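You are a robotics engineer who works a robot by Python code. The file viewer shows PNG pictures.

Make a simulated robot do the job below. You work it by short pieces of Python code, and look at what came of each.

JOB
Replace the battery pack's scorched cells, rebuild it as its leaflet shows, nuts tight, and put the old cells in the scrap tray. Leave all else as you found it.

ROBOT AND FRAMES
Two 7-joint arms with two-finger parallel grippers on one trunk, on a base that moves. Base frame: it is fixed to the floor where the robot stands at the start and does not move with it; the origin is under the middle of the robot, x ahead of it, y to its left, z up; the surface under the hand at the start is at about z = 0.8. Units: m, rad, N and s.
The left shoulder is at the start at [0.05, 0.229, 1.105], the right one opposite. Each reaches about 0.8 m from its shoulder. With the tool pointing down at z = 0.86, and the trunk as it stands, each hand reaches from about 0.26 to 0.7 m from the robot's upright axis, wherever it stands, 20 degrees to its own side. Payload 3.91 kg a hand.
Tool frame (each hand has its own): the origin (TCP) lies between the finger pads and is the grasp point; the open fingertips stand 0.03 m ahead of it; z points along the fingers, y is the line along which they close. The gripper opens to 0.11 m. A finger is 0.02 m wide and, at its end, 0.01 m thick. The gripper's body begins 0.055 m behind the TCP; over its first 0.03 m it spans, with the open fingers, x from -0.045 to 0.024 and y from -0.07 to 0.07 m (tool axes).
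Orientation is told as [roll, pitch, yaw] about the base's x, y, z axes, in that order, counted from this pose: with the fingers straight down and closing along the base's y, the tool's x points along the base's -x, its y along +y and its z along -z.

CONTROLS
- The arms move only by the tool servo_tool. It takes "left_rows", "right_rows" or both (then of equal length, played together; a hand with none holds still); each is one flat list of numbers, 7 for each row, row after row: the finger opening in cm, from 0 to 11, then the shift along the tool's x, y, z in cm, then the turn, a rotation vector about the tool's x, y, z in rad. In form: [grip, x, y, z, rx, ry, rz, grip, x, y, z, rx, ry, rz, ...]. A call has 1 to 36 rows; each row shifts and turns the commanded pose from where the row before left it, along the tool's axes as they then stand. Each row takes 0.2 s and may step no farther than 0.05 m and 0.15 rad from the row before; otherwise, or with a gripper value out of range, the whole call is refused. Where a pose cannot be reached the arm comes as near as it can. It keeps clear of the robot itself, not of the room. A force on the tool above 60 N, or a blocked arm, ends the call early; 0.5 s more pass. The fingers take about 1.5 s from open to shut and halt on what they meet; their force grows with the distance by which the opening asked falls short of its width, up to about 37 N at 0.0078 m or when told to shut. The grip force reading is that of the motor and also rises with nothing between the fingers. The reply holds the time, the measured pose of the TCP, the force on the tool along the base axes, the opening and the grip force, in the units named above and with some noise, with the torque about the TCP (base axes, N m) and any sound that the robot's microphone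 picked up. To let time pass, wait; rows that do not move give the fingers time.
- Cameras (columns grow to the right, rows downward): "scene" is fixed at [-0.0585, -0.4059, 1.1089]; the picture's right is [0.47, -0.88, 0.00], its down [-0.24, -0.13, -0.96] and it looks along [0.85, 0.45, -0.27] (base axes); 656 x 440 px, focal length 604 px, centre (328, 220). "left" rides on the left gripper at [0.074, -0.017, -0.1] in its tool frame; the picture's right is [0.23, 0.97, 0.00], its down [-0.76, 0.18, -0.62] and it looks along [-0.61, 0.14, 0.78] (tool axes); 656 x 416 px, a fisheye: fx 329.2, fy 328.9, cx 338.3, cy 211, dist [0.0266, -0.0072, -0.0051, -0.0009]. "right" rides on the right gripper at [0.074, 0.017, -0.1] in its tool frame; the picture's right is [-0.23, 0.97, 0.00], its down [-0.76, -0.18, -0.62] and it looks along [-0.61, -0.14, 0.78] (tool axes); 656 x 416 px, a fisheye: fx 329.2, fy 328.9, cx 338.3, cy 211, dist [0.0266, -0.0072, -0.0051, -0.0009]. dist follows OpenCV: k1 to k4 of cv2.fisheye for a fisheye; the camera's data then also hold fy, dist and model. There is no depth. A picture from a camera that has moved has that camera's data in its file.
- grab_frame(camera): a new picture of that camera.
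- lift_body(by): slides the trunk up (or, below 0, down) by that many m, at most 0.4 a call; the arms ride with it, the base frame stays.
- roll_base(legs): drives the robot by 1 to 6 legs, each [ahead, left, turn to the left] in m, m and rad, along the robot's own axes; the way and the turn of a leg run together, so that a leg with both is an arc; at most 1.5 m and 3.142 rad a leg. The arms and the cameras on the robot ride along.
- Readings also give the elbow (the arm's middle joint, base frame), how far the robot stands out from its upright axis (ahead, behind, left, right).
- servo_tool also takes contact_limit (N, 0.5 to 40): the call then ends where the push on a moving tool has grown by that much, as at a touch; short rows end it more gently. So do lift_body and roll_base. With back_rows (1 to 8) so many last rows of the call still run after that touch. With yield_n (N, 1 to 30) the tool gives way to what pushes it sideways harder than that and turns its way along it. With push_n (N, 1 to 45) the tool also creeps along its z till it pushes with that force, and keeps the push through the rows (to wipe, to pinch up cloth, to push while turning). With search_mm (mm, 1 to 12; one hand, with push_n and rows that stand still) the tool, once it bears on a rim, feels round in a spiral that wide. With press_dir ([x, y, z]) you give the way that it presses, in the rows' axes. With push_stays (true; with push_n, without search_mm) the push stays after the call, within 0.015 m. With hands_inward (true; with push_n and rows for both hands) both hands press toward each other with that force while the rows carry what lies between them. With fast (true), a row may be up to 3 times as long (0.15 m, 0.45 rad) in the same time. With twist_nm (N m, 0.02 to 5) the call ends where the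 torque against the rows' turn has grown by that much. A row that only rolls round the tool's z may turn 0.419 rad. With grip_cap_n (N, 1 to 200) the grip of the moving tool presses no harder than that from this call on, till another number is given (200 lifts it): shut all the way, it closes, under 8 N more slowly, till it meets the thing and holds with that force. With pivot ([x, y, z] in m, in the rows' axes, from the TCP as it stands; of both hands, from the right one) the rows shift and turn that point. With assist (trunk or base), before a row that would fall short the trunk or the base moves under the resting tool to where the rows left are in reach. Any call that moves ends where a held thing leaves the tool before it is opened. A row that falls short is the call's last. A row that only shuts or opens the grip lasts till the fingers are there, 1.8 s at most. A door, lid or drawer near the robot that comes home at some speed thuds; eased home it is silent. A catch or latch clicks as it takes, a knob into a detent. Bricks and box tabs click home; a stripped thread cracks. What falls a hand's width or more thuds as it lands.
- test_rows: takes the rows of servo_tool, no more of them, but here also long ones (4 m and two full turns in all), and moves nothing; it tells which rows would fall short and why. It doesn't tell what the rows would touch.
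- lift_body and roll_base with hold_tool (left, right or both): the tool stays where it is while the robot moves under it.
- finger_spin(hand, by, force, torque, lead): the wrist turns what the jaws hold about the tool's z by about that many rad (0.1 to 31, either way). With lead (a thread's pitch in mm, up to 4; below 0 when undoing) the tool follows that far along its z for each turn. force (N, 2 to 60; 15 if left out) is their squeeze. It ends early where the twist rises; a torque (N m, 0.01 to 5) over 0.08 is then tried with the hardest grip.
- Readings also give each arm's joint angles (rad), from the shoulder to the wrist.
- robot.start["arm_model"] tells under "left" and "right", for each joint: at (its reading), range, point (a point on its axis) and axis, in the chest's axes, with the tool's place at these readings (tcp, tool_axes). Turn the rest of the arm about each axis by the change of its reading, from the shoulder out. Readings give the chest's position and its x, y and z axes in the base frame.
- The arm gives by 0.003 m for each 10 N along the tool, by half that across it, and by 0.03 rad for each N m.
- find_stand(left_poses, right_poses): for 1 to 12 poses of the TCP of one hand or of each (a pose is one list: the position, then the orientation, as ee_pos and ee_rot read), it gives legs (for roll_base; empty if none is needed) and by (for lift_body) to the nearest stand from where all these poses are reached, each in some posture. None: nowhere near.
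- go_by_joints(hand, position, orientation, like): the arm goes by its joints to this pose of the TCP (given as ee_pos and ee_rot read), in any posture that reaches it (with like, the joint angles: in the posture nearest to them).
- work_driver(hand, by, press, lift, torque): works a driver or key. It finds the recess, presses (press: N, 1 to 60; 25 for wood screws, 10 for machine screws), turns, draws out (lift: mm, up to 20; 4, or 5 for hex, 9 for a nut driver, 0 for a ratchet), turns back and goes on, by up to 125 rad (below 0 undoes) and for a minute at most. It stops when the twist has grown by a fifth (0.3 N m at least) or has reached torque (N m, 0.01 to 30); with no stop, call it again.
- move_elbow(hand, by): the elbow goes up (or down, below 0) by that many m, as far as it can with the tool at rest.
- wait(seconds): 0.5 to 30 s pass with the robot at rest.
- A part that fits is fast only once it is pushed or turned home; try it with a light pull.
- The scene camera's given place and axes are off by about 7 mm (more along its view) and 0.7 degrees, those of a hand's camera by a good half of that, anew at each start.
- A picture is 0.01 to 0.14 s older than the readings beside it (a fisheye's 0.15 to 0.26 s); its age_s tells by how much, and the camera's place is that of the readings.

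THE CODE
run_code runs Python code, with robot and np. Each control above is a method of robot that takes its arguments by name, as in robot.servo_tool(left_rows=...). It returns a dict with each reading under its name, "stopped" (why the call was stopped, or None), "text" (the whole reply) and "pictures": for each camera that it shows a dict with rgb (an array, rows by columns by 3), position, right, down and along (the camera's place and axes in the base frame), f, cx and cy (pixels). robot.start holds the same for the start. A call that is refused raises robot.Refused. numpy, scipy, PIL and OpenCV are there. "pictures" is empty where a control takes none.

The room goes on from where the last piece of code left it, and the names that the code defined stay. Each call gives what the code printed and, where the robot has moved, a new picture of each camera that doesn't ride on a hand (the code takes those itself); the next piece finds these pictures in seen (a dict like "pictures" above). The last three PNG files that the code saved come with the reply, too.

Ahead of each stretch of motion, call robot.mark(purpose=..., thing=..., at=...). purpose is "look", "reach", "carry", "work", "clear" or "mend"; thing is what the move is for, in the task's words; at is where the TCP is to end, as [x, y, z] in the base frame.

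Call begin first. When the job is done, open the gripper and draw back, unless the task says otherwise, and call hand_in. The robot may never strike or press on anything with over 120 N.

Request:
begin()

```text
The code runs in /workdir/runs/start0.
t: 0.0
left_ee_pos: [0.3888, 0.1495, 1.0955]
left_ee_rot: [0.001, -0.001, 0.001]
left_ft_force: [0.0, 0.2, 0.3]
left_ft_torque: [0.0, 0.0, 0.0]
left_opening: 0.1099
left_grip_force: 0.0
left_joint angles: [1.859, 0.698, -1.321, 1.881, -1.21, 1.904, -1.868]
left_elbow: [0.2872, 0.4141, 1.1801]
right_ee_pos: [0.398, -0.124, 1.0639]
right_ee_rot: [0.001, 0.0, -0.003]
right_ft_force: [-0.7, 0.3, 0.2]
right_ft_torque: [-0.02, 0.01, -0.01]
right_opening: 0.1099
right_grip_force: 0.0
right_joint angles: [1.829, 0.637, -1.393, 1.878, -1.265, 1.815, -1.841]
right_elbow: [0.3038, -0.3971, 1.1727]
trunk travel left (down, up): [-0.325, 0.178]
robot x, y, heading: [0.0024, 0.0001, 0.0]
stands out: [0.443, 0.295, 0.478, 0.46]
chest position: [-0.0017, -0.0011, 1.1059]
chest axes: [[1.0, 0.0, 0.0], [0.0, 1.0, 0.0], [0.0, 0.0, 1.0]]
at 0 s; pictures: scene
```

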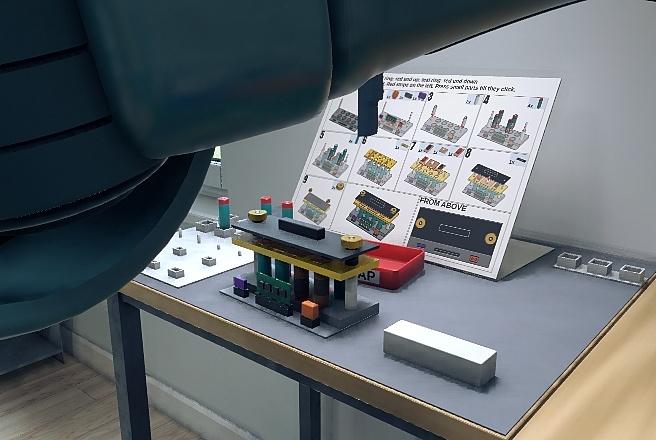

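```python
from PIL import Image
import cv2, json
print(robot.start.keys())
P={}
for c in ['scene','left','right']:
    r=robot.grab_frame(camera=c)
    p=r['pictures'][c]; P[c]=p
    print(c,{k:v for k,v in p.items() if k!='rgb'})
    Image.fromarray(p['rgb']).resize((p['rgb'].shape[1]*2,p['rgb'].shape[0]*2),Image.LANCZOS).save(f'{c}0.png')
print(robot.start['arm_model'])
```

```text
dict_keys(['stopped', 'text', 't', 'left_ee_pos', 'left_ee_rot', 'left_ft_force', 'left_ft_torque', 'left_opening', 'left_grip_force', 'left_joint angles', 'left_elbow', 'right_ee_pos', 'right_ee_rot', 'right_ft_force', 'right_ft_torque', 'right_opening', 'right_grip_force', 'right_joint angles', 'right_elbow', 'trunk travel left (down, up)', 'robot x, y, heading', 'stands out', 'chest position', 'chest axes', 'pictures', 'arm_model'])
scene {'position': array([-0.0585, -0.4059,  1.1089]), 'right': array([ 0.4719, -0.8817,  0.    ]), 'down': array([-0.2366, -0.1266, -0.9633]), 'along': array([ 0.8493,  0.4546, -0.2684]), 'f': 604.4, 'cx': 328.0, 'cy': 220.0, 'age_s': 0.117}
left {'position': array([0.3156, 0.1323, 1.1952]), 'right': array([-0.2278,  0.9737, -0.0011]), 'down': array([0.7609, 0.1788, 0.6237]), 'along': array([ 0.6075,  0.1413, -0.7816]), 'f': 329.2, 'cx': 338.3, 'cy': 211.0, 'fy': 328.9, 'dist': array([ 0.0266, -0.0072, -0.0051, -0.0009]), 'model': 'fisheye', 'age_s': 0.231}
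right {'position': array([ 0.3245, -0.1056,  1.1642]), 'right': array([0.2289, 0.9734, 0.0015]), 'down': array([ 0.7612, -0.1799,  0.6231]), 'along': array([ 0.6068, -0.1415, -0.7821]), 'f': 329.2, 'cx': 338.3, 'cy': 211.0, 'fy': 328.9, 'dist': array([ 0.0266, -0.0072, -0.0051, -0.0009]), 'model': 'fisheye', 'age_s': 0.182}
{'left': {'at': [1.85808, 0.699, -1.32069, 1.88181, -1.21021, 1.90381, -1.86785], 'range': [[-1.15192, 2.96706], [-0.40143, 2.56563], [-2.56563, 2.56563], [0.03491, 2.51327], [-2.86234, 2.86234], [-2.00713, 2.00713], [-3.00197, 3.00197]], 'point': [[0.05, 0.1646, 0.0], [0.05, 0.229, 0.0], [0.1183, 0.2888, 0.0202], [0.2881, 0.4136, 0.0755], [0.332, 0.3346, 0.1136], [0.3887, 0.1504, 0.1805], [0.3887, 0.1504, 0.1255]], 'axis': [[0.0, -1.0, 0.0], [-0.2834, 0.0, 0.959], [-0.7341, -0.6434, -0.2169], [0.4272, -0.1894, -0.8841], [-0.2777, 0.903, -0.3277], [0.9558, 0.2939, -0.0002], [-0.0001, 0.0008, 1.0]], 'slides': [False, False, False, False, False, False, False], 'tcp': [0.3887, 0.1503, -0.0095], 'tool_axes': [[-1.0, -0.0012, -0.0001], [-0.0012, 1.0, -0.0008], [0.0001, -0.0008, -1.0]]}, 'right': {'at': [1.82876, 0.63652, -1.39295, 1.87797, -1.26484, 1.81532, -1.84202], 'range': [[-1.15192, 2.96706], [-0.40143, 2.56563], [-2.56563, 2.56563], [0.03491, 2.51327], [-2.86234, 2.86234], [-2.00713, 2.00713], [-3.00197, 3.00197]], 'point': [[0.05, -0.1646, 0.0], [0.05, -0.229, 0.0], [0.1223, -0.2843, 0.0191], [0.3015, -0.3974, 0.07], [0.3445, -0.3143, 0.0992], [0.3978, -0.1237, 0.1489], [0.3978, -0.1237, 0.0939]], 'axis': [[0.0, -1.0, 0.0], [0.2552, 0.0, -0.9669], [0.7776, -0.5944, 0.2052], [-0.3528, -0.1423, 0.9248], [0.2611, 0.9341, 0.2433], [-0.9631, 0.2693, -0.0004], [0.0007, 0.0011, -1.0]], 'slides': [False, False, False, False, False, False, False], 'tcp': [0.3979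, -0.1235, -0.0411], 'tool_axes': [[-1.0, 0.0015, -0.0007], [0.0015, 1.0, 0.0011], [0.0007, 0.0011, -1.0]]}}
at 0 s; pictures: scene0.png, left0.png, right0.png
```

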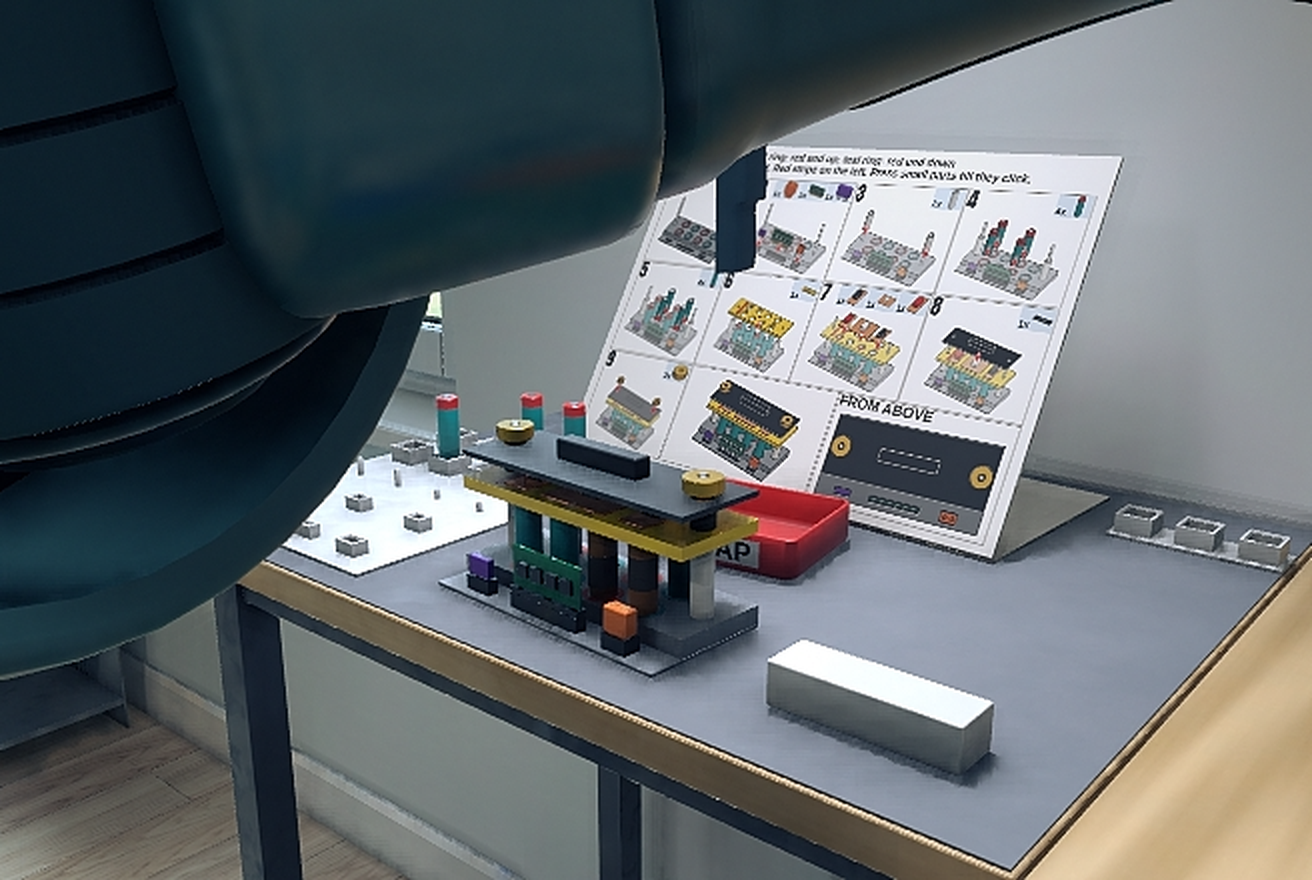

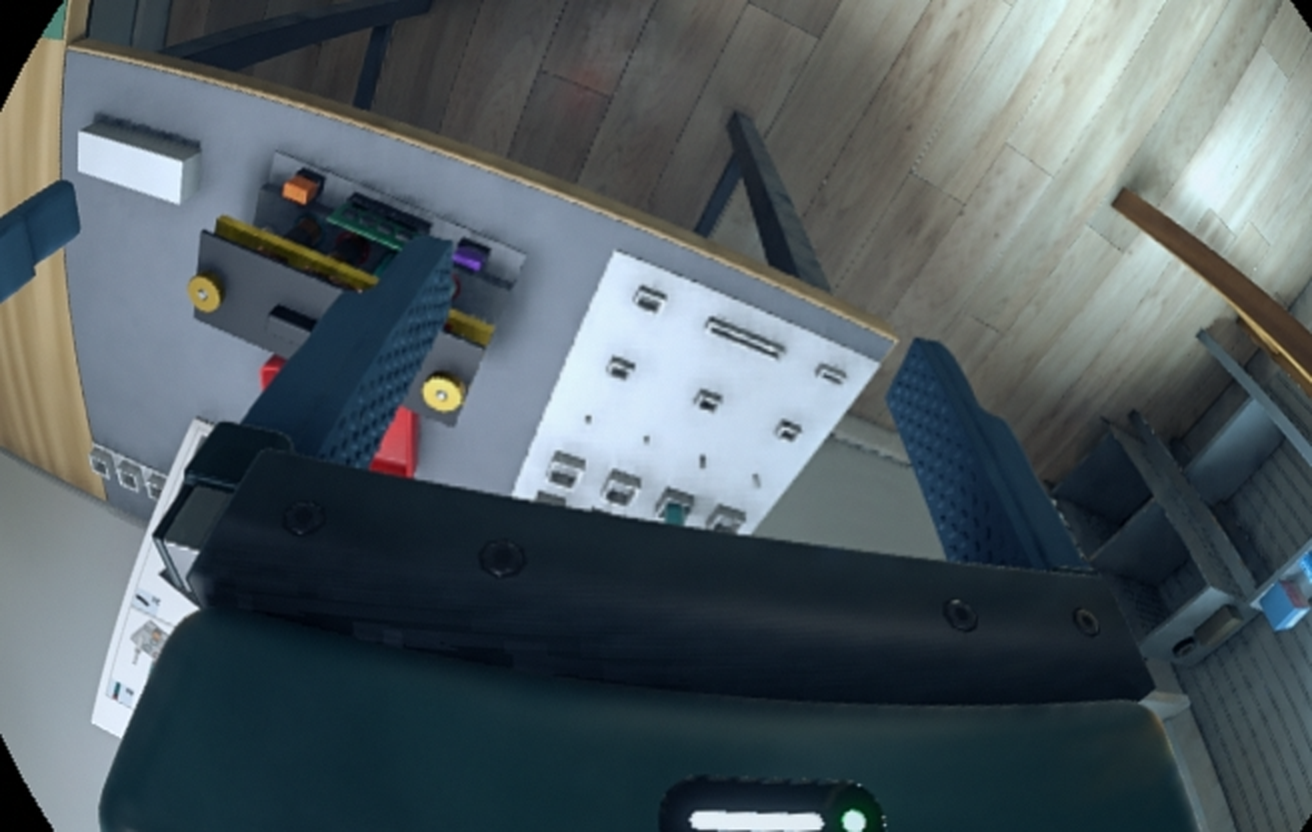

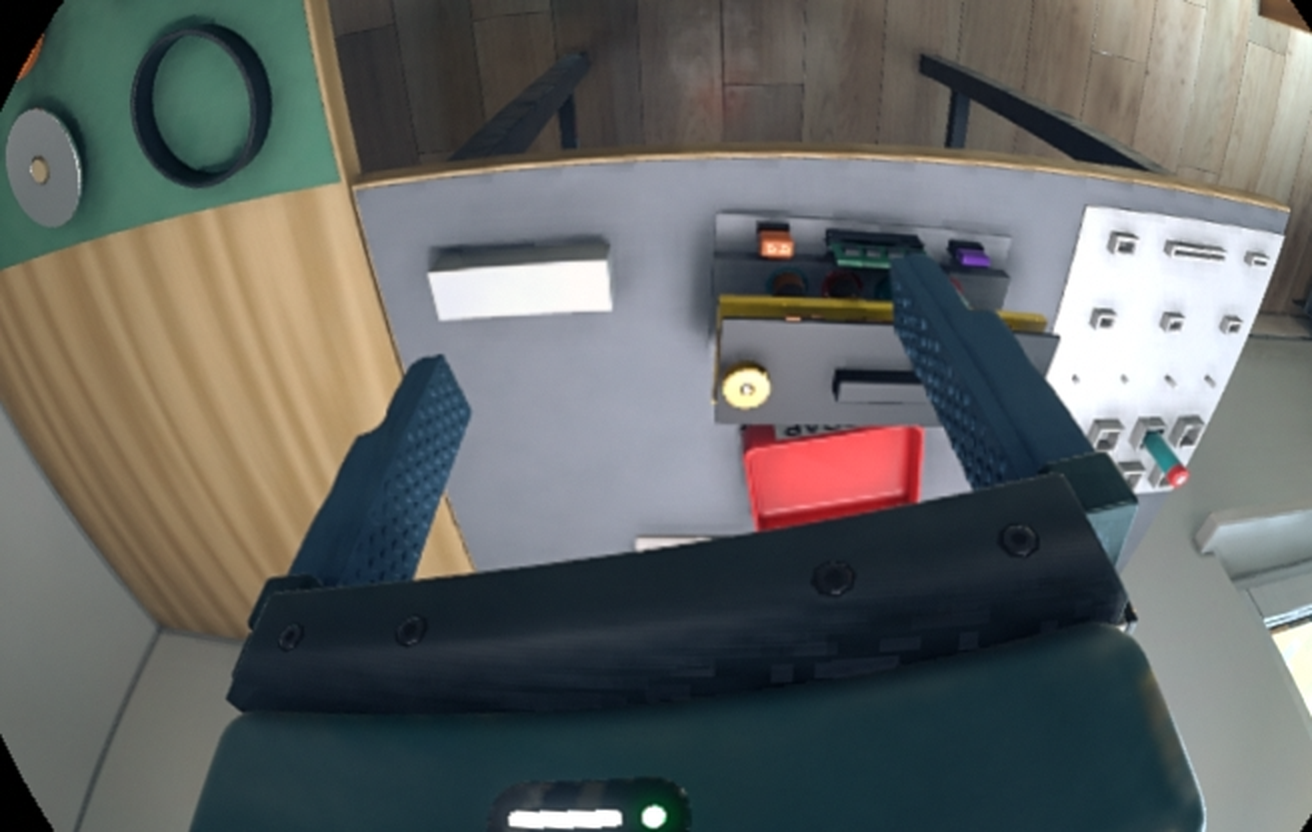

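```python
def grab(c,n=1):
    ims=[]
    for i in range(n):
        p=robot.grab_frame(camera=c)['pictures'][c]; ims.append(p['rgb'].astype(np.float32))
    p=dict(p); p['rgb']=np.clip(np.mean(ims,0),0,255).astype(np.uint8); p['f32']=np.mean(ims,0)
    return p
def crop(p,box,s,name,rot=False):
    im=Image.fromarray(p['rgb']).crop(box); im=im.resize((int(im.width*s),int(im.height*s)),Image.BICUBIC)
    if rot: im=im.rotate(180)
    im.save(name)
S0=grab('scene',8)
crop(S0,(280,60,580,290),4.5,'a.png')
crop(S0,(200,180,440,350),5.5,'b.png')
crop(S0,(120,180,300,300),7,'c.png')
```

```text
at 0 s; pictures: a.png, b.png, c.png
```

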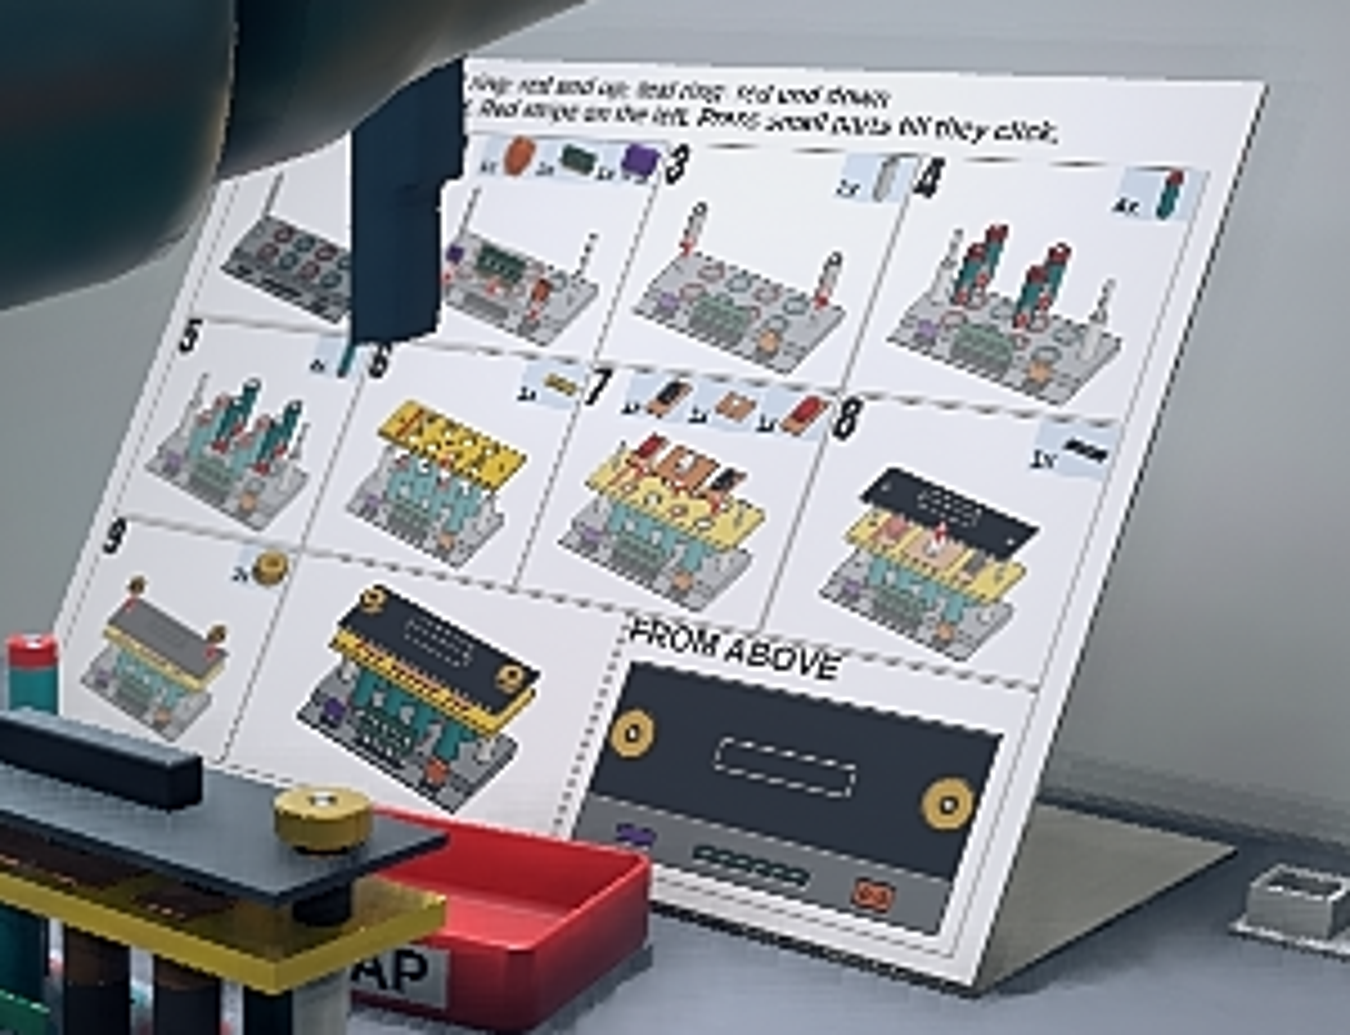

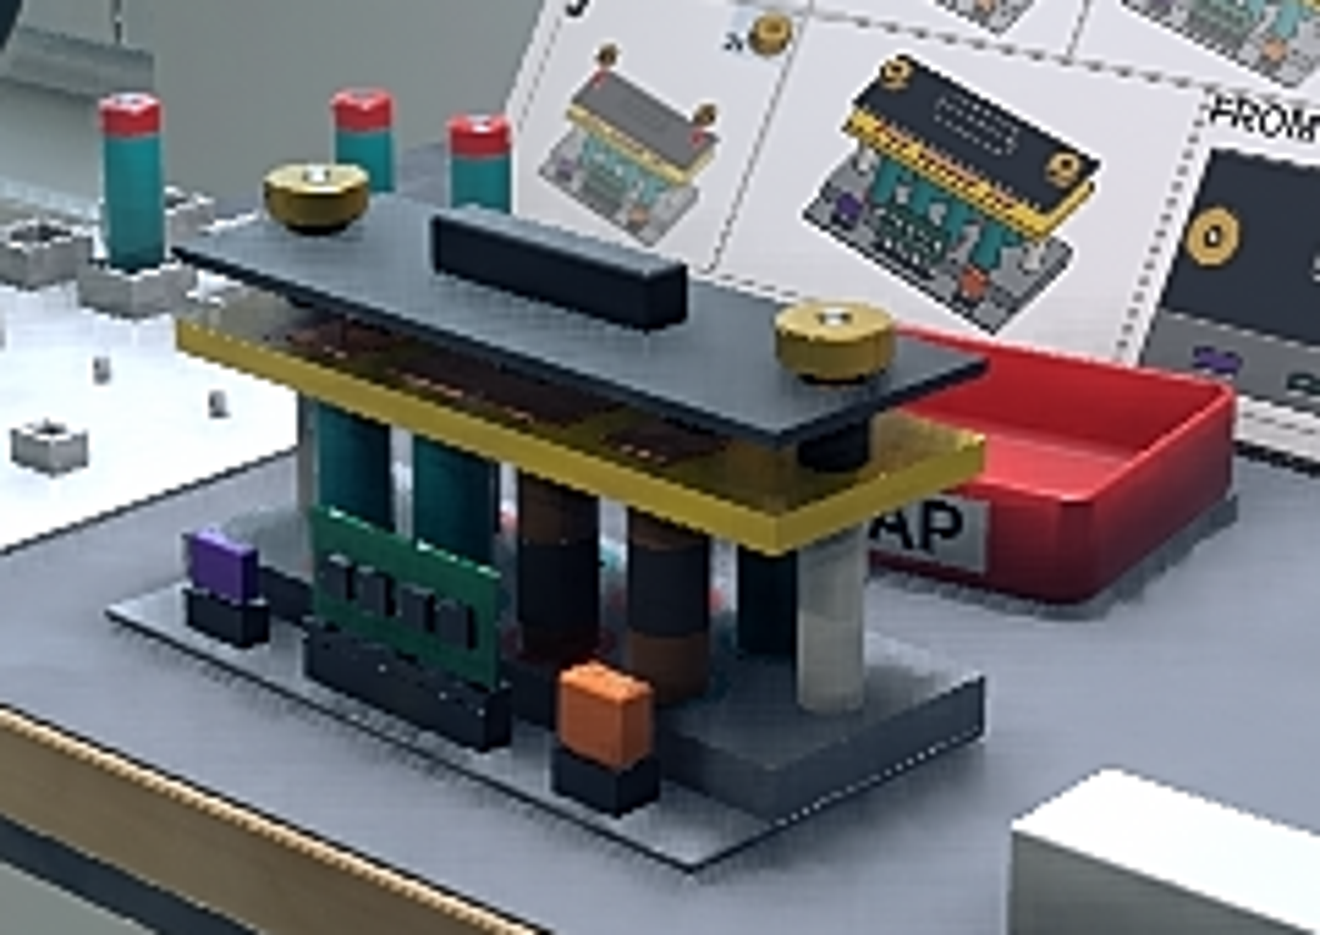

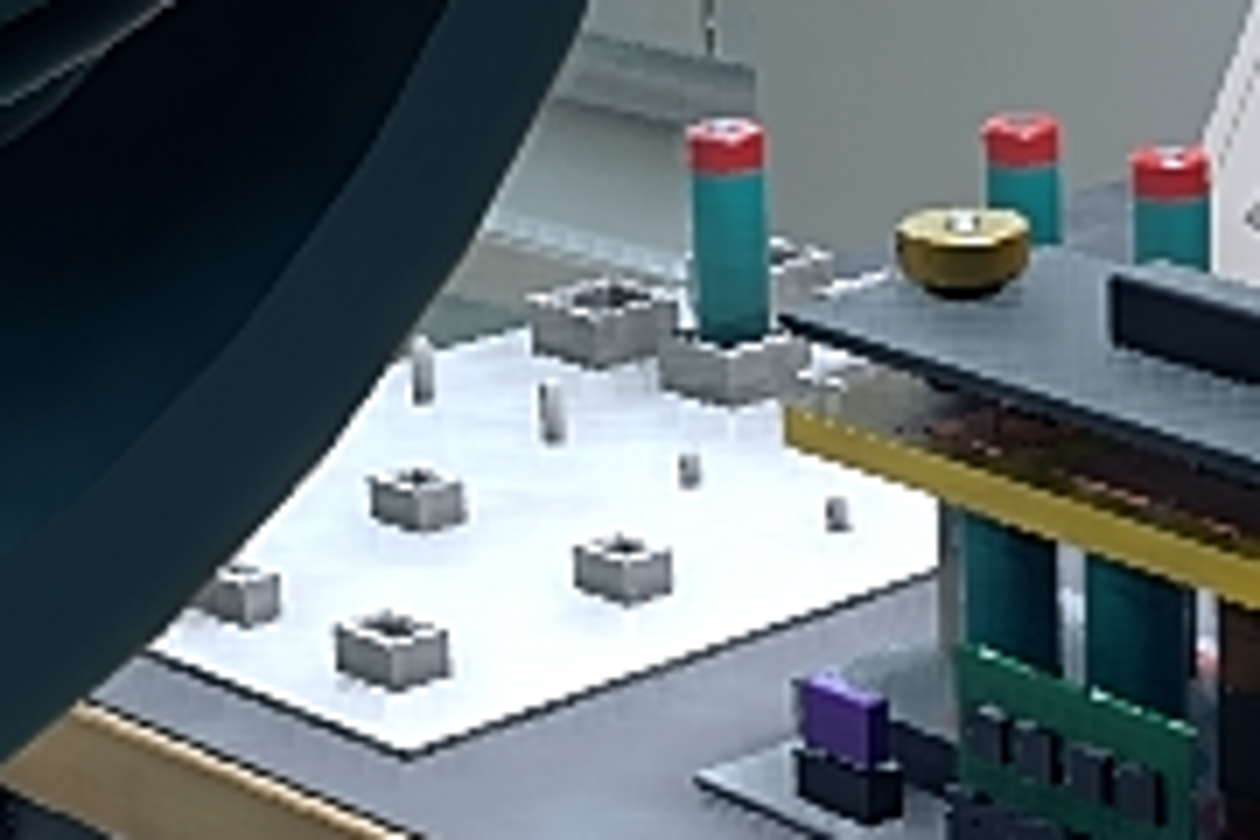

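```python
from scipy.spatial.transform import Rotation as Rot
def proj(p,X):
    X=np.asarray(X,float); d=X-p['position']
    x=d@p['right']; y=d@p['down']; z=d@p['along']
    if p.get('model')=='fisheye':
        r=np.hypot(x,y); th=np.arctan2(r,z); k=p['dist']
        td=th*(1+k[0]*th**2+k[1]*th**4+k[2]*th**6+k[3]*th**8)
        s=td/np.maximum(r,1e-9)
        return np.stack([p['cx']+p['f']*x*s,p['cy']+p['fy']*y*s],-1)
    return np.stack([p['cx']+p['f']*x/z,p['cy']+p['f']*y/z],-1)
def ray(p,uv):
    u,v=uv
    if p.get('model')=='fisheye':
        a=(u-p['cx'])/p['f']; b=(v-p['cy'])/p['fy']; td=np.hypot(a,b); k=p['dist']; th=td
        for i in range(20):
            th=td/(1+k[0]*th**2+k[1]*th**4+k[2]*th**6+k[3]*th**8)
        d=np.array([a/td*np.sin(th),b/td*np.sin(th),np.cos(th)])
    else:
        d=np.array([(u-p['cx'])/p['f'],(v-p['cy'])/p['f'],1.])
    d=d[0]*p['right']+d[1]*p['down']+d[2]*p['along']
    return d/np.linalg.norm(d)
def onz(p,uv,z):
    d=ray(p,uv); return p['position']+d*(z-p['position'][2])/d[2]
def tri(obs):
    A=np.zeros((3,3)); b=np.zeros(3)
    for p,uv in obs:
        d=ray(p,uv); M=np.eye(3)-np.outer(d,d); A+=M; b+=M@p['position']
    X=np.linalg.solve(A,b)
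    return X,[np.round(proj(p,X)-uv,1) for p,uv in obs]
def top(p,z,xr,yr,res,name=None,grid=0.02):
    # picture: up = +x, left = +y
    xs=np.arange(xr[1],xr[0],-res); ys=np.arange(yr[1],yr[0],-res)
    X=np.stack(np.broadcast_arrays(xs[:,None],ys[None,:],z),-1)
    uv=proj(p,X).astype(np.float32)
    im=cv2.remap(p['rgb'],uv[...,0],uv[...,1],cv2.INTER_CUBIC)
    if grid:
        for x in np.arange(np.ceil(xr[0]/grid)*grid,xr[1],grid):
            r=int(round((xr[1]-x)/res)); cv2.line(im,(0,r),(12,r),(255,255,0),1); cv2.putText(im,f'{x:.3f}',(14,r+4),0,0.4,(255,255,0),1)
            for y in np.arange(np.ceil(yr[0]/grid)*grid,yr[1],grid):
                c=int(round((yr[1]-y)/res)); cv2.drawMarker(im,(c,r),(255,0,255),cv2.MARKER_CROSS,5,1)
        for y in np.arange(np.ceil(yr[0]/grid)*grid,yr[1],grid):
            c=int(round((yr[1]-y)/res)); cv2.line(im,(c,0),(c,12),(255,255,0),1); cv2.putText(im,f'{y:.2f}',(c-18,24),0,0.4,(255,255,0),1)
    if name: Image.fromarray(im).save(name)
    return im
L0=grab('left',6); R0=grab('right',6)
# nuts
for nm,obs in dict(
 nutR=[(S0,(200+834/5.5-.5,180+318/5.5-.5)),(L0,(204/2-.5,293/2-.5)),(R0,(746/2-.5,389/2-.5))],
 nutL=[(S0,(200+317/5.5-.5,180+177/5.5-.5)),(L0,(442/2-.5,395/2-.5))],
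 baseFR=[(S0,(200+692/5.5-.5,180+868/5.5-.5)),(L0,(275/2-.5,152/2-.5)),(R0,(717/2-.5,212/2-.5))],
 baseFL=[(S0,(200+106/5.5-.5,180+610/5.5-.5)),(L0,(526/2-.5,253/2-.5)),(R0,(1012/2-.5,236/2-.5))],
 matFR=[(S0,(120+410/7-.5,180+752/7-.5)),(L0,(614/2-.5,251/2-.5)),(R0,(1087/2-.5,207/2-.5))],
 spare=[(S0,(120+727/7-.5,180+127/7-.5)),(R0,(1179/2-.5,478/2-.5))],
 blockFR=[(S0,(962/2-.5,728/2-.5)),(L0,(78/2-.5,131/2-.5)),(R0,(429/2-.5,272/2-.5))],
 blockFL=[(S0,(767/2-.5,660/2-.5)),(L0,(185/2-.5,162/2-.5)),(R0,(610/2-.5,259/2-.5))],
 blockBR=[(S0,(993/2-.5,702/2-.5)),(L0,(79/2-.5,172/2-.5)),(R0,(440/2-.5,320/2-.5))],
 ).items():
    print(nm,*tri(obs))
top(L0,0.803,(0.3,0.65),(-0.3,0.36),0.0005,'a.png',0.05)
top(R0,0.803,(0.3,0.65),(-0.3,0.36),0.0005,'b.png',0.05)
top(S0,0.803,(0.3,0.85),(-0.35,0.4),0.0006,'c.png',0.05)
```

```text
nutR [ 0.5203236  -0.1166726   0.90005383] [array([-7. ,  7.3]), array([-5.3,  4. ]), array([-0.4,  3.4])]
nutL [0.56580177 0.04173469 0.90111881] [array([-5.7,  5.1]), array([-5.7,  6.1])]
baseFR [ 0.46216446 -0.1146275   0.80421903] [array([-7.6,  5.5]), array([-4.4,  2.8]), array([-0.4,  3. ])]
baseFL [0.50910715 0.06777249 0.80653642] [array([-7.1,  4.9]), array([-6. ,  3.1]), array([1.4, 2.7])]
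matFR [0.49593967 0.12405728 0.80602684] [array([-6.8,  4.3]), array([-6.1,  2.7]), array([1.8, 2.6])]
spare [0.67377415 0.17908064 0.88872805] [array([-4. , -0.1]), array([-3.4,  2.3])]
blockFR [ 0.44560555 -0.28721087  0.82525303] [array([-8.2,  6.9]), array([-2.7,  3.2]), array([-2.5,  2.3])]
blockFL [ 0.46750005 -0.17926747  0.82494266] [array([-8.3,  6.7]), array([-4.3,  3.6]), array([-1.3,  2.7])]
blockBR [ 0.47874062 -0.29402194  0.82426218] [array([-7.6,  7.2]), array([-3. ,  2.9]), array([-1.8,  2.5])]
at 0 s; pictures: a.png, b.png, c.png
```

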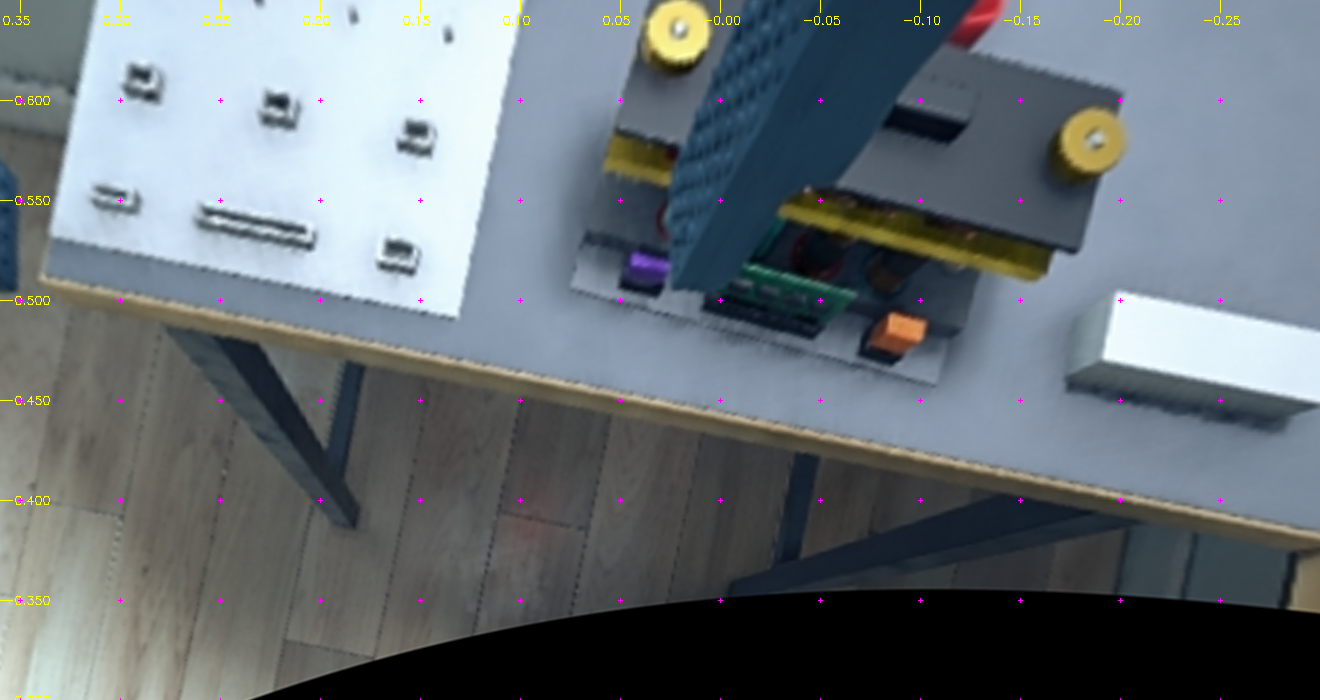

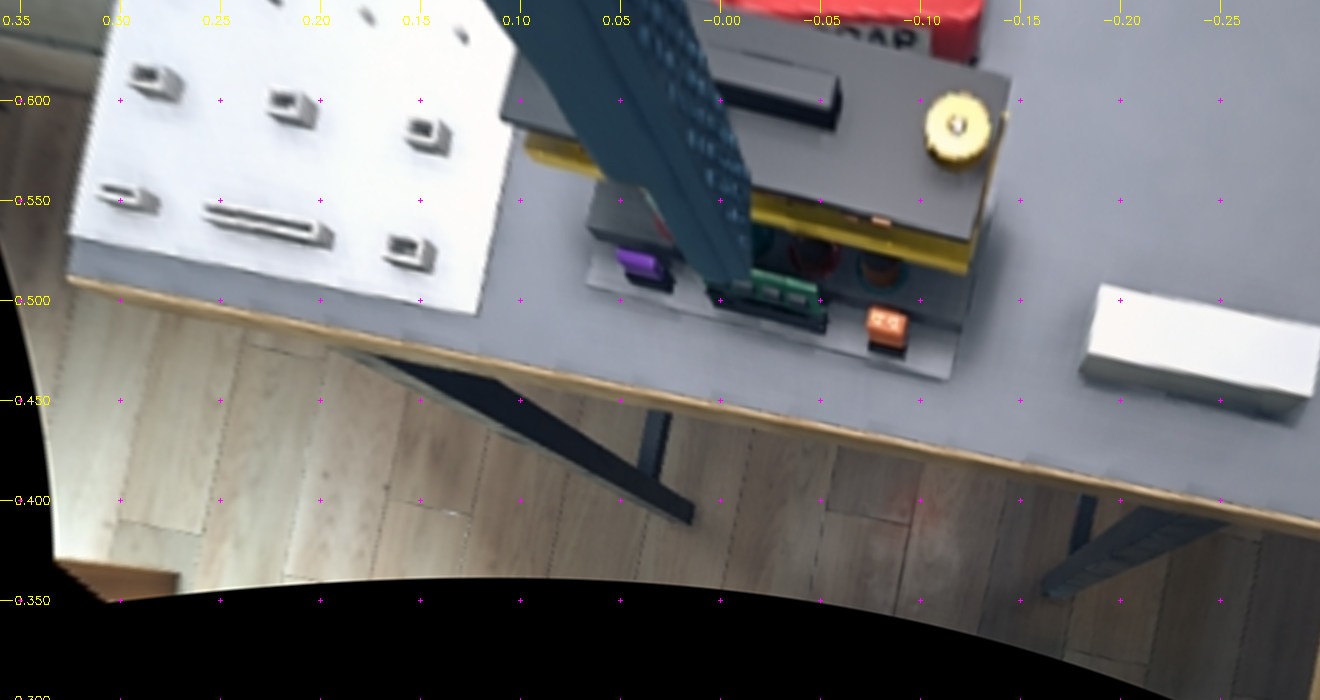

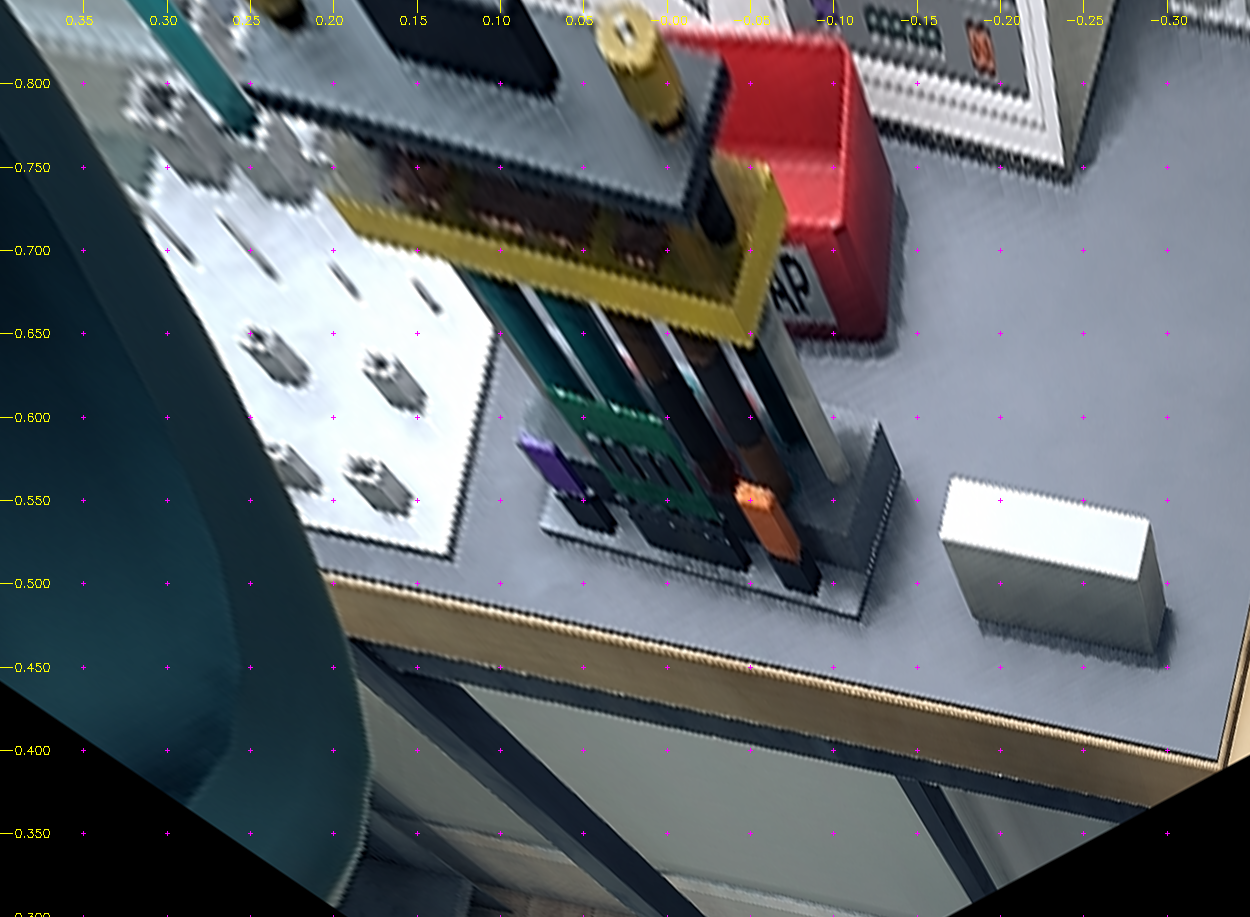

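```python
print('legL',onz(L0,(740/2,115/2),0),onz(R0,(925/2,62/2),0),tri([(L0,(740/2,115/2)),(R0,(925/2,62/2))]))
print('legR',onz(L0,(428/2,5/2),0),onz(R0,(583/2,56/2),0))
for uv in [(357,187),(330,0),(305,0),(338,182),(470,570)]:
    print('wood',onz(R0,(uv[0]/2,uv[1]/2),0.8))
print('corner',onz(L0,(897/2,340/2),0.805),onz(R0,(1290/2,208/2),0.805),tri([(L0,(897/2,340/2)),(R0,(1290/2,208/2))]))
print('corner',onz(L0,(68/2,42/2),0.805),onz(R0,(353/2,178/2),0.805),tri([(L0,(68/2,42/2)),(R0,(353/2,178/2))]))
for uv in [(727,127),(1021,122),(1170,155)]:
    print('spare',onz(S0,(120+uv[0]/7-.5-5,180+uv[1]/7-.5+3),0.88))
yw=-0.25
print(robot.find_stand(left_poses=[[0.73,0.2,0.9,0,0,yw],[0.73,0.2,0.98,0,0,yw],[0.565,0.04,0.92,0,0,yw],[0.52,-0.08,0.9,0,0,yw],[0.58,0.29,0.85,0,0,yw]],
   right_poses=[[0.52,-0.117,0.92,0,0,yw],[0.67,-0.07,0.88,0,0,yw],[0.47,-0.24,0.85,0,0,yw],[0.6,-0.25,0.84,0,0,yw]]))
```

```text
legL [0.53573704 0.29864607 0.        ] [0.54442748 0.2899846  0.        ] (array([ 0.54829287,  0.30478022, -0.04402362]), [array([-0.3,  1.1]), array([-0.2, -1.2])])
legR [ 0.4361816  -0.28654103  0.        ] [ 0.42196597 -0.28903292  0.        ]
wood [ 0.38580552 -0.31778661  0.8       ]
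wood [ 0.27447355 -0.28887414  0.8       ]
wood [ 0.26747987 -0.30373139  0.8       ]
wood [ 0.37840218 -0.32875875  0.8       ]
wood [ 0.73193577 -0.3945016   0.8       ]
corner [0.5097446  0.33914959 0.805     ] [0.50893265 0.32490134 0.805     ] (array([0.52000088, 0.35028549, 0.78390908]), [array([ 0.1, -0.1]), array([0. , 0.1])])
corner [ 0.37621893 -0.30722313  0.805     ] [ 0.37883205 -0.31491686  0.805     ] (array([ 0.37961215, -0.32274941,  0.79139137]), [array([-0.1,  0.8]), array([-0.3, -1. ])])
spare [0.68469183 0.1901806  0.88      ]
spare [0.72029223 0.13387254 0.88      ]
spare [0.71016668 0.08717991 0.88      ]
{'stopped': None, 'text': 'legs: [[0.225, 0.0, 0.0]]\nby: 0.1', 'legs': [[0.225, 0.0, 0.0]], 'by': 0.1, 'pictures': {}}
at 0 s; pictures: scene
```

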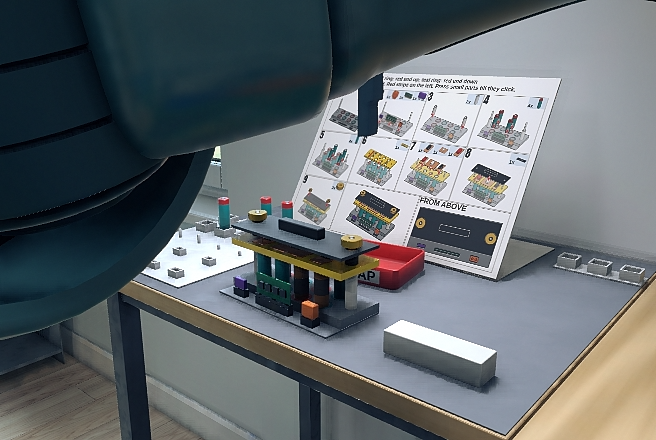

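```python
def show(r,h=None):
    keys=['t','stopped']
    print({k:r.get(k) for k in keys})
    for hh in (['left','right'] if h is None else [h]):
        print(hh,'pos',r[hh+'_ee_pos'],'rot',r[hh+'_ee_rot'],'F',r[hh+'_ft_force'],'T',r[hh+'_ft_torque'],'open',r[hh+'_opening'],'gf',r[hh+'_grip_force'])
robot.mark(purpose='reach',thing='battery pack',at=[0.507,-0.185,1.064])
r=robot.roll_base(legs=[[0.14,0.03,-0.2]])
print(r['text'])
LAST=r
L1=grab('left',6); R1=grab('right',6)
crop(L1,(0,0,656,416),2,'a.png',True); crop(R1,(0,0,656,416),2,'b.png',True)
```

```text
t: 1.6
left_ee_pos: [0.5546, 0.0864, 1.0961]
left_ee_rot: [0.001, 0.0, -0.198]
left_ft_force: [0.1, -0.9, 0.2]
left_ft_torque: [0.01, -0.03, -0.03]
left_opening: 0.1099
left_grip_force: 0.1
left_joint angles: [1.859, 0.698, -1.321, 1.881, -1.21, 1.904, -1.868]
left_elbow: [0.5078, 0.3628, 1.1825]
right_ee_pos: [0.5091, -0.1844, 1.0635]
right_ee_rot: [0.003, -0.001, -0.201]
right_ft_force: [-0.6, -0.4, -0.7]
right_ft_torque: [-0.01, 0.0, 0.01]
right_opening: 0.1099
right_grip_force: 0.0
right_joint angles: [1.829, 0.637, -1.393, 1.878, -1.265, 1.815, -1.841]
right_elbow: [0.3595, -0.4356, 1.1761]
trunk travel left (down, up): [-0.325, 0.178]
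robot x, y, heading: [0.1436, 0.0155, -0.199]
stands out: [0.443, 0.295, 0.478, 0.46]
chest position: [0.1434, 0.0157, 1.1052]
chest axes: [[0.9805, -0.1964, -0.0003], [0.1964, 0.9805, 0.0001], [0.0003, -0.0001, 1.0]]
at 2 s; pictures: scene, a.png, b.png
```

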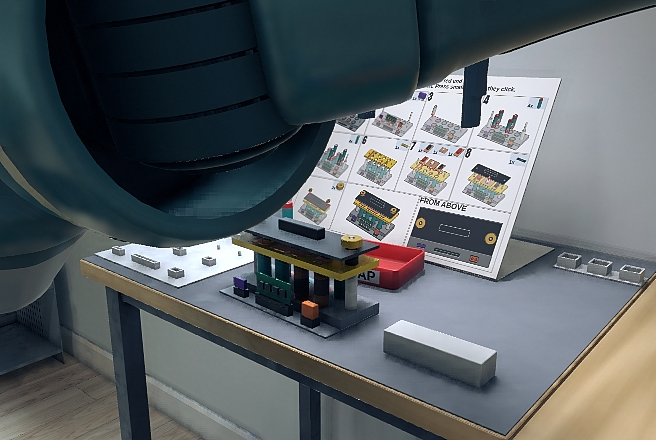

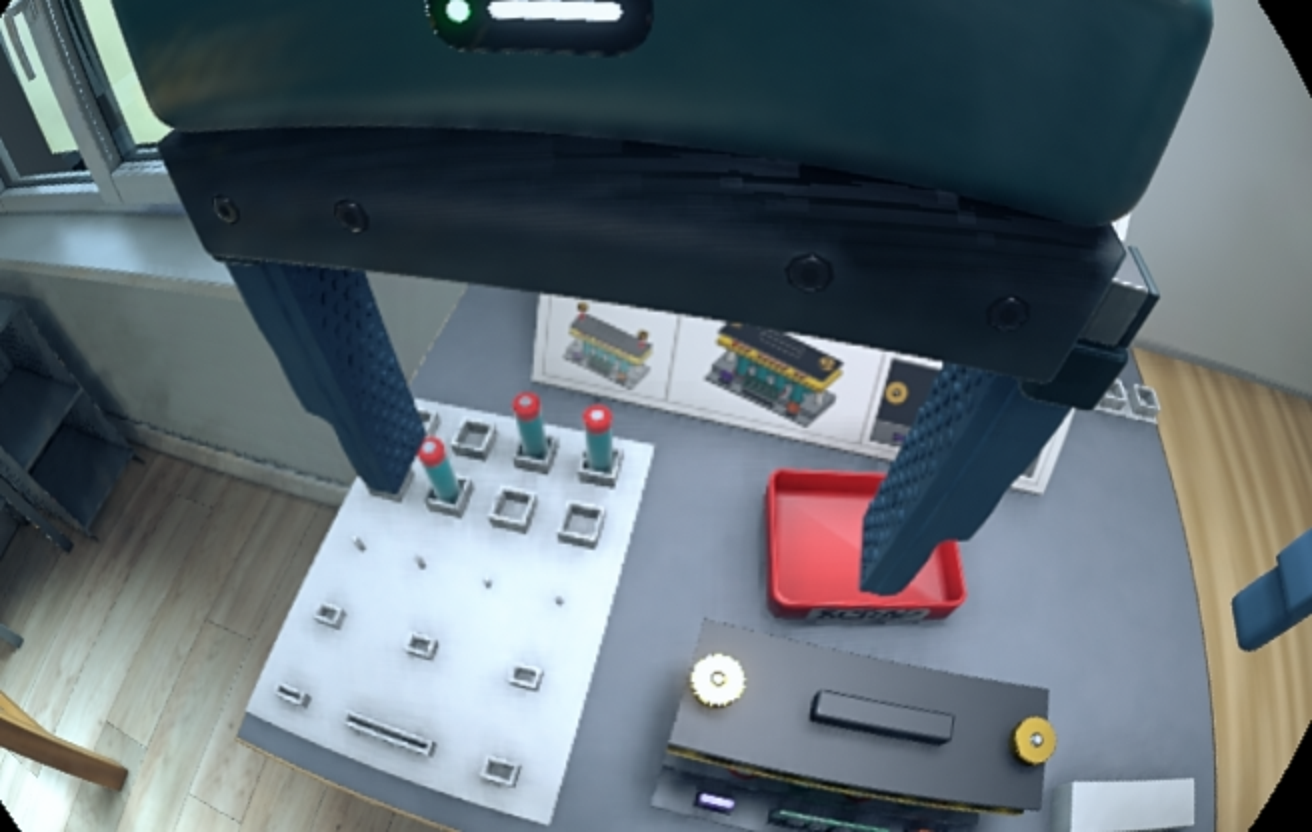

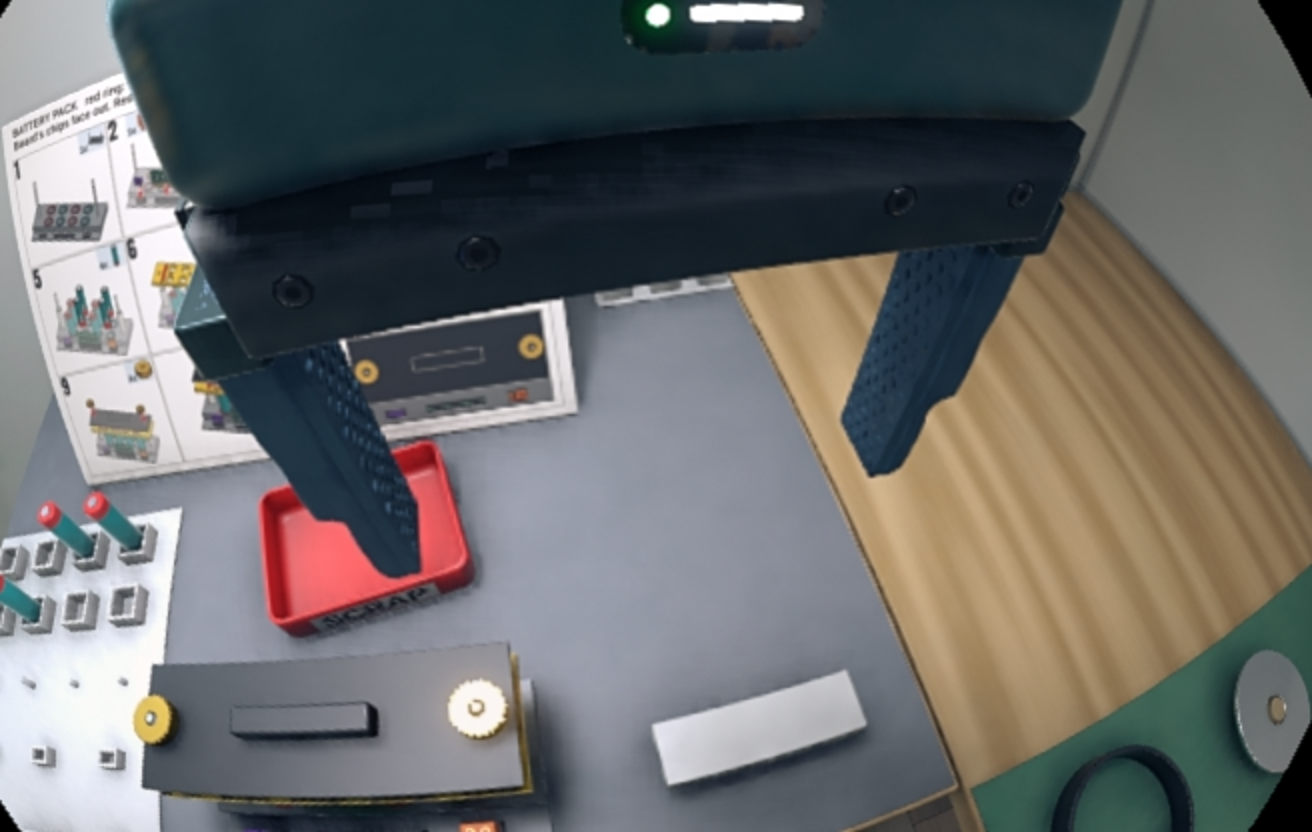

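```python
rr=[robot.grab_frame(camera='right') for i in range(5)]
print(rr[0].keys())
for r in rr:
    p=r['pictures']['right']; print(p['position'],p['along'],r.get('right_ee_pos'))
print(rr[0]['text'])
def zoomgrid(items,name,half=14,s=9,cols=5):
    tiles=[]
    for lab,p,uv in items:
        u0,v0=int(round(uv[0]))-half,int(round(uv[1]))-half
        M=np.array([[s,0,-(u0-.5)*s-.5],[0,s,-(v0-.5)*s-.5]],float)
        n=(2*half+1)*s
        t=cv2.warpAffine(p['rgb'],M,(n,n),flags=cv2.INTER_CUBIC)
        c=M@np.array([uv[0],uv[1],1]); cv2.drawMarker(t,(int(round(c[0])),int(round(c[1]))),(255,0,255),cv2.MARKER_CROSS,14,1)
        cv2.putText(t,lab,(2,12),0,0.42,(255,255,0),1); cv2.rectangle(t,(0,0),(n-1,n-1),(0,0,0),1)
        tiles.append(t)
    while len(tiles)%cols: tiles.append(np.zeros_like(tiles[0]))
    Image.fromarray(np.vstack([np.hstack(tiles[i:i+cols]) for i in range(0,len(tiles),cols)])).save(name)
def r2(x,y): return (655-(x/2-.25),415-(y/2-.25))
def n2(x,y): return (x/2-.25,y/2-.25)
V=dict(S0=S0,L0=L0,R0=R0,L1=L1,R1=R1)
OBS=dict(
 nutR=dict(S0=(200+834/5.5-.5,180+318/5.5-.5),L0=n2(204,293),R0=n2(746,389),L1=r2(1037,740),R1=r2(476,708)),
 nutL=dict(S0=(200+317/5.5-.5,180+177/5.5-.5),L0=n2(442,395),L1=r2(718,678),R1=r2(150,718)),
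 blockFR=dict(S0=n2(962,728),L0=n2(78,157),R0=n2(429,272),L1=r2(1194,826),R1=r2(866,726)),
 blockBR=dict(S0=n2(993,702),R0=n2(440,320),L1=r2(1194,779),R1=r2(846,671)),
 blockBL=dict(S0=n2(803,641),L0=n2(180,204),R0=n2(611,310),L1=r2(1071,783),R1=r2(653,725)),
 blockFL=dict(S0=n2(767,660),L0=n2(185,162),R0=n2(610,259),R1=r2(669,785)),
 matFR=dict(S0=(120+410/7-.5,180+752/7-.5),L0=n2(614,251),R0=n2(1087,207),L1=r2(550,824)),
 covFR=dict(S0=(200+775/5.5-.5,180+433/5.5-.5),L0=n2(202,232),R0=n2(721,320),L1=r2(1040,808),R1=r2(524,788)),
 covBR=dict(S0=(200+986/5.5-.5,180+360/5.5-.5),L0=n2(194,316),R0=n2(715,423),L1=r2(1048,689),R1=r2(508,643)),
 covFL=dict(S0=(200+172/5.5-.5,180+247/5.5-.5),L0=n2(487,347),R0=n2(1059,336),L1=r2(667,743),R1=r2(143,787)),
 )
it=[(f'{k} {v}',V[v],o[v]) if v in o else ('',V[v],(-99,-99)) for k,o in OBS.items() for v in V]
zoomgrid(it[:20],'a.png'); zoomgrid(it[20:35],'b.png'); zoomgrid(it[35:],'c.png')
```

```text
dict_keys(['stopped', 'text', 'taken', 'pictures'])
[ 0.4406 -0.1518  1.1633] [ 0.567  -0.2583 -0.7822] None
[ 0.4406 -0.1518  1.1633] [ 0.567  -0.2583 -0.7822] None
[ 0.4406 -0.1518  1.1633] [ 0.567  -0.2583 -0.7822] None
[ 0.4406 -0.1518  1.1633] [ 0.567  -0.2583 -0.7822] None
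[ 0.4406 -0.1518  1.1633] [ 0.567  -0.2583 -0.7822] None
taken
at 2 s; pictures: a.png, b.png, c.png
```

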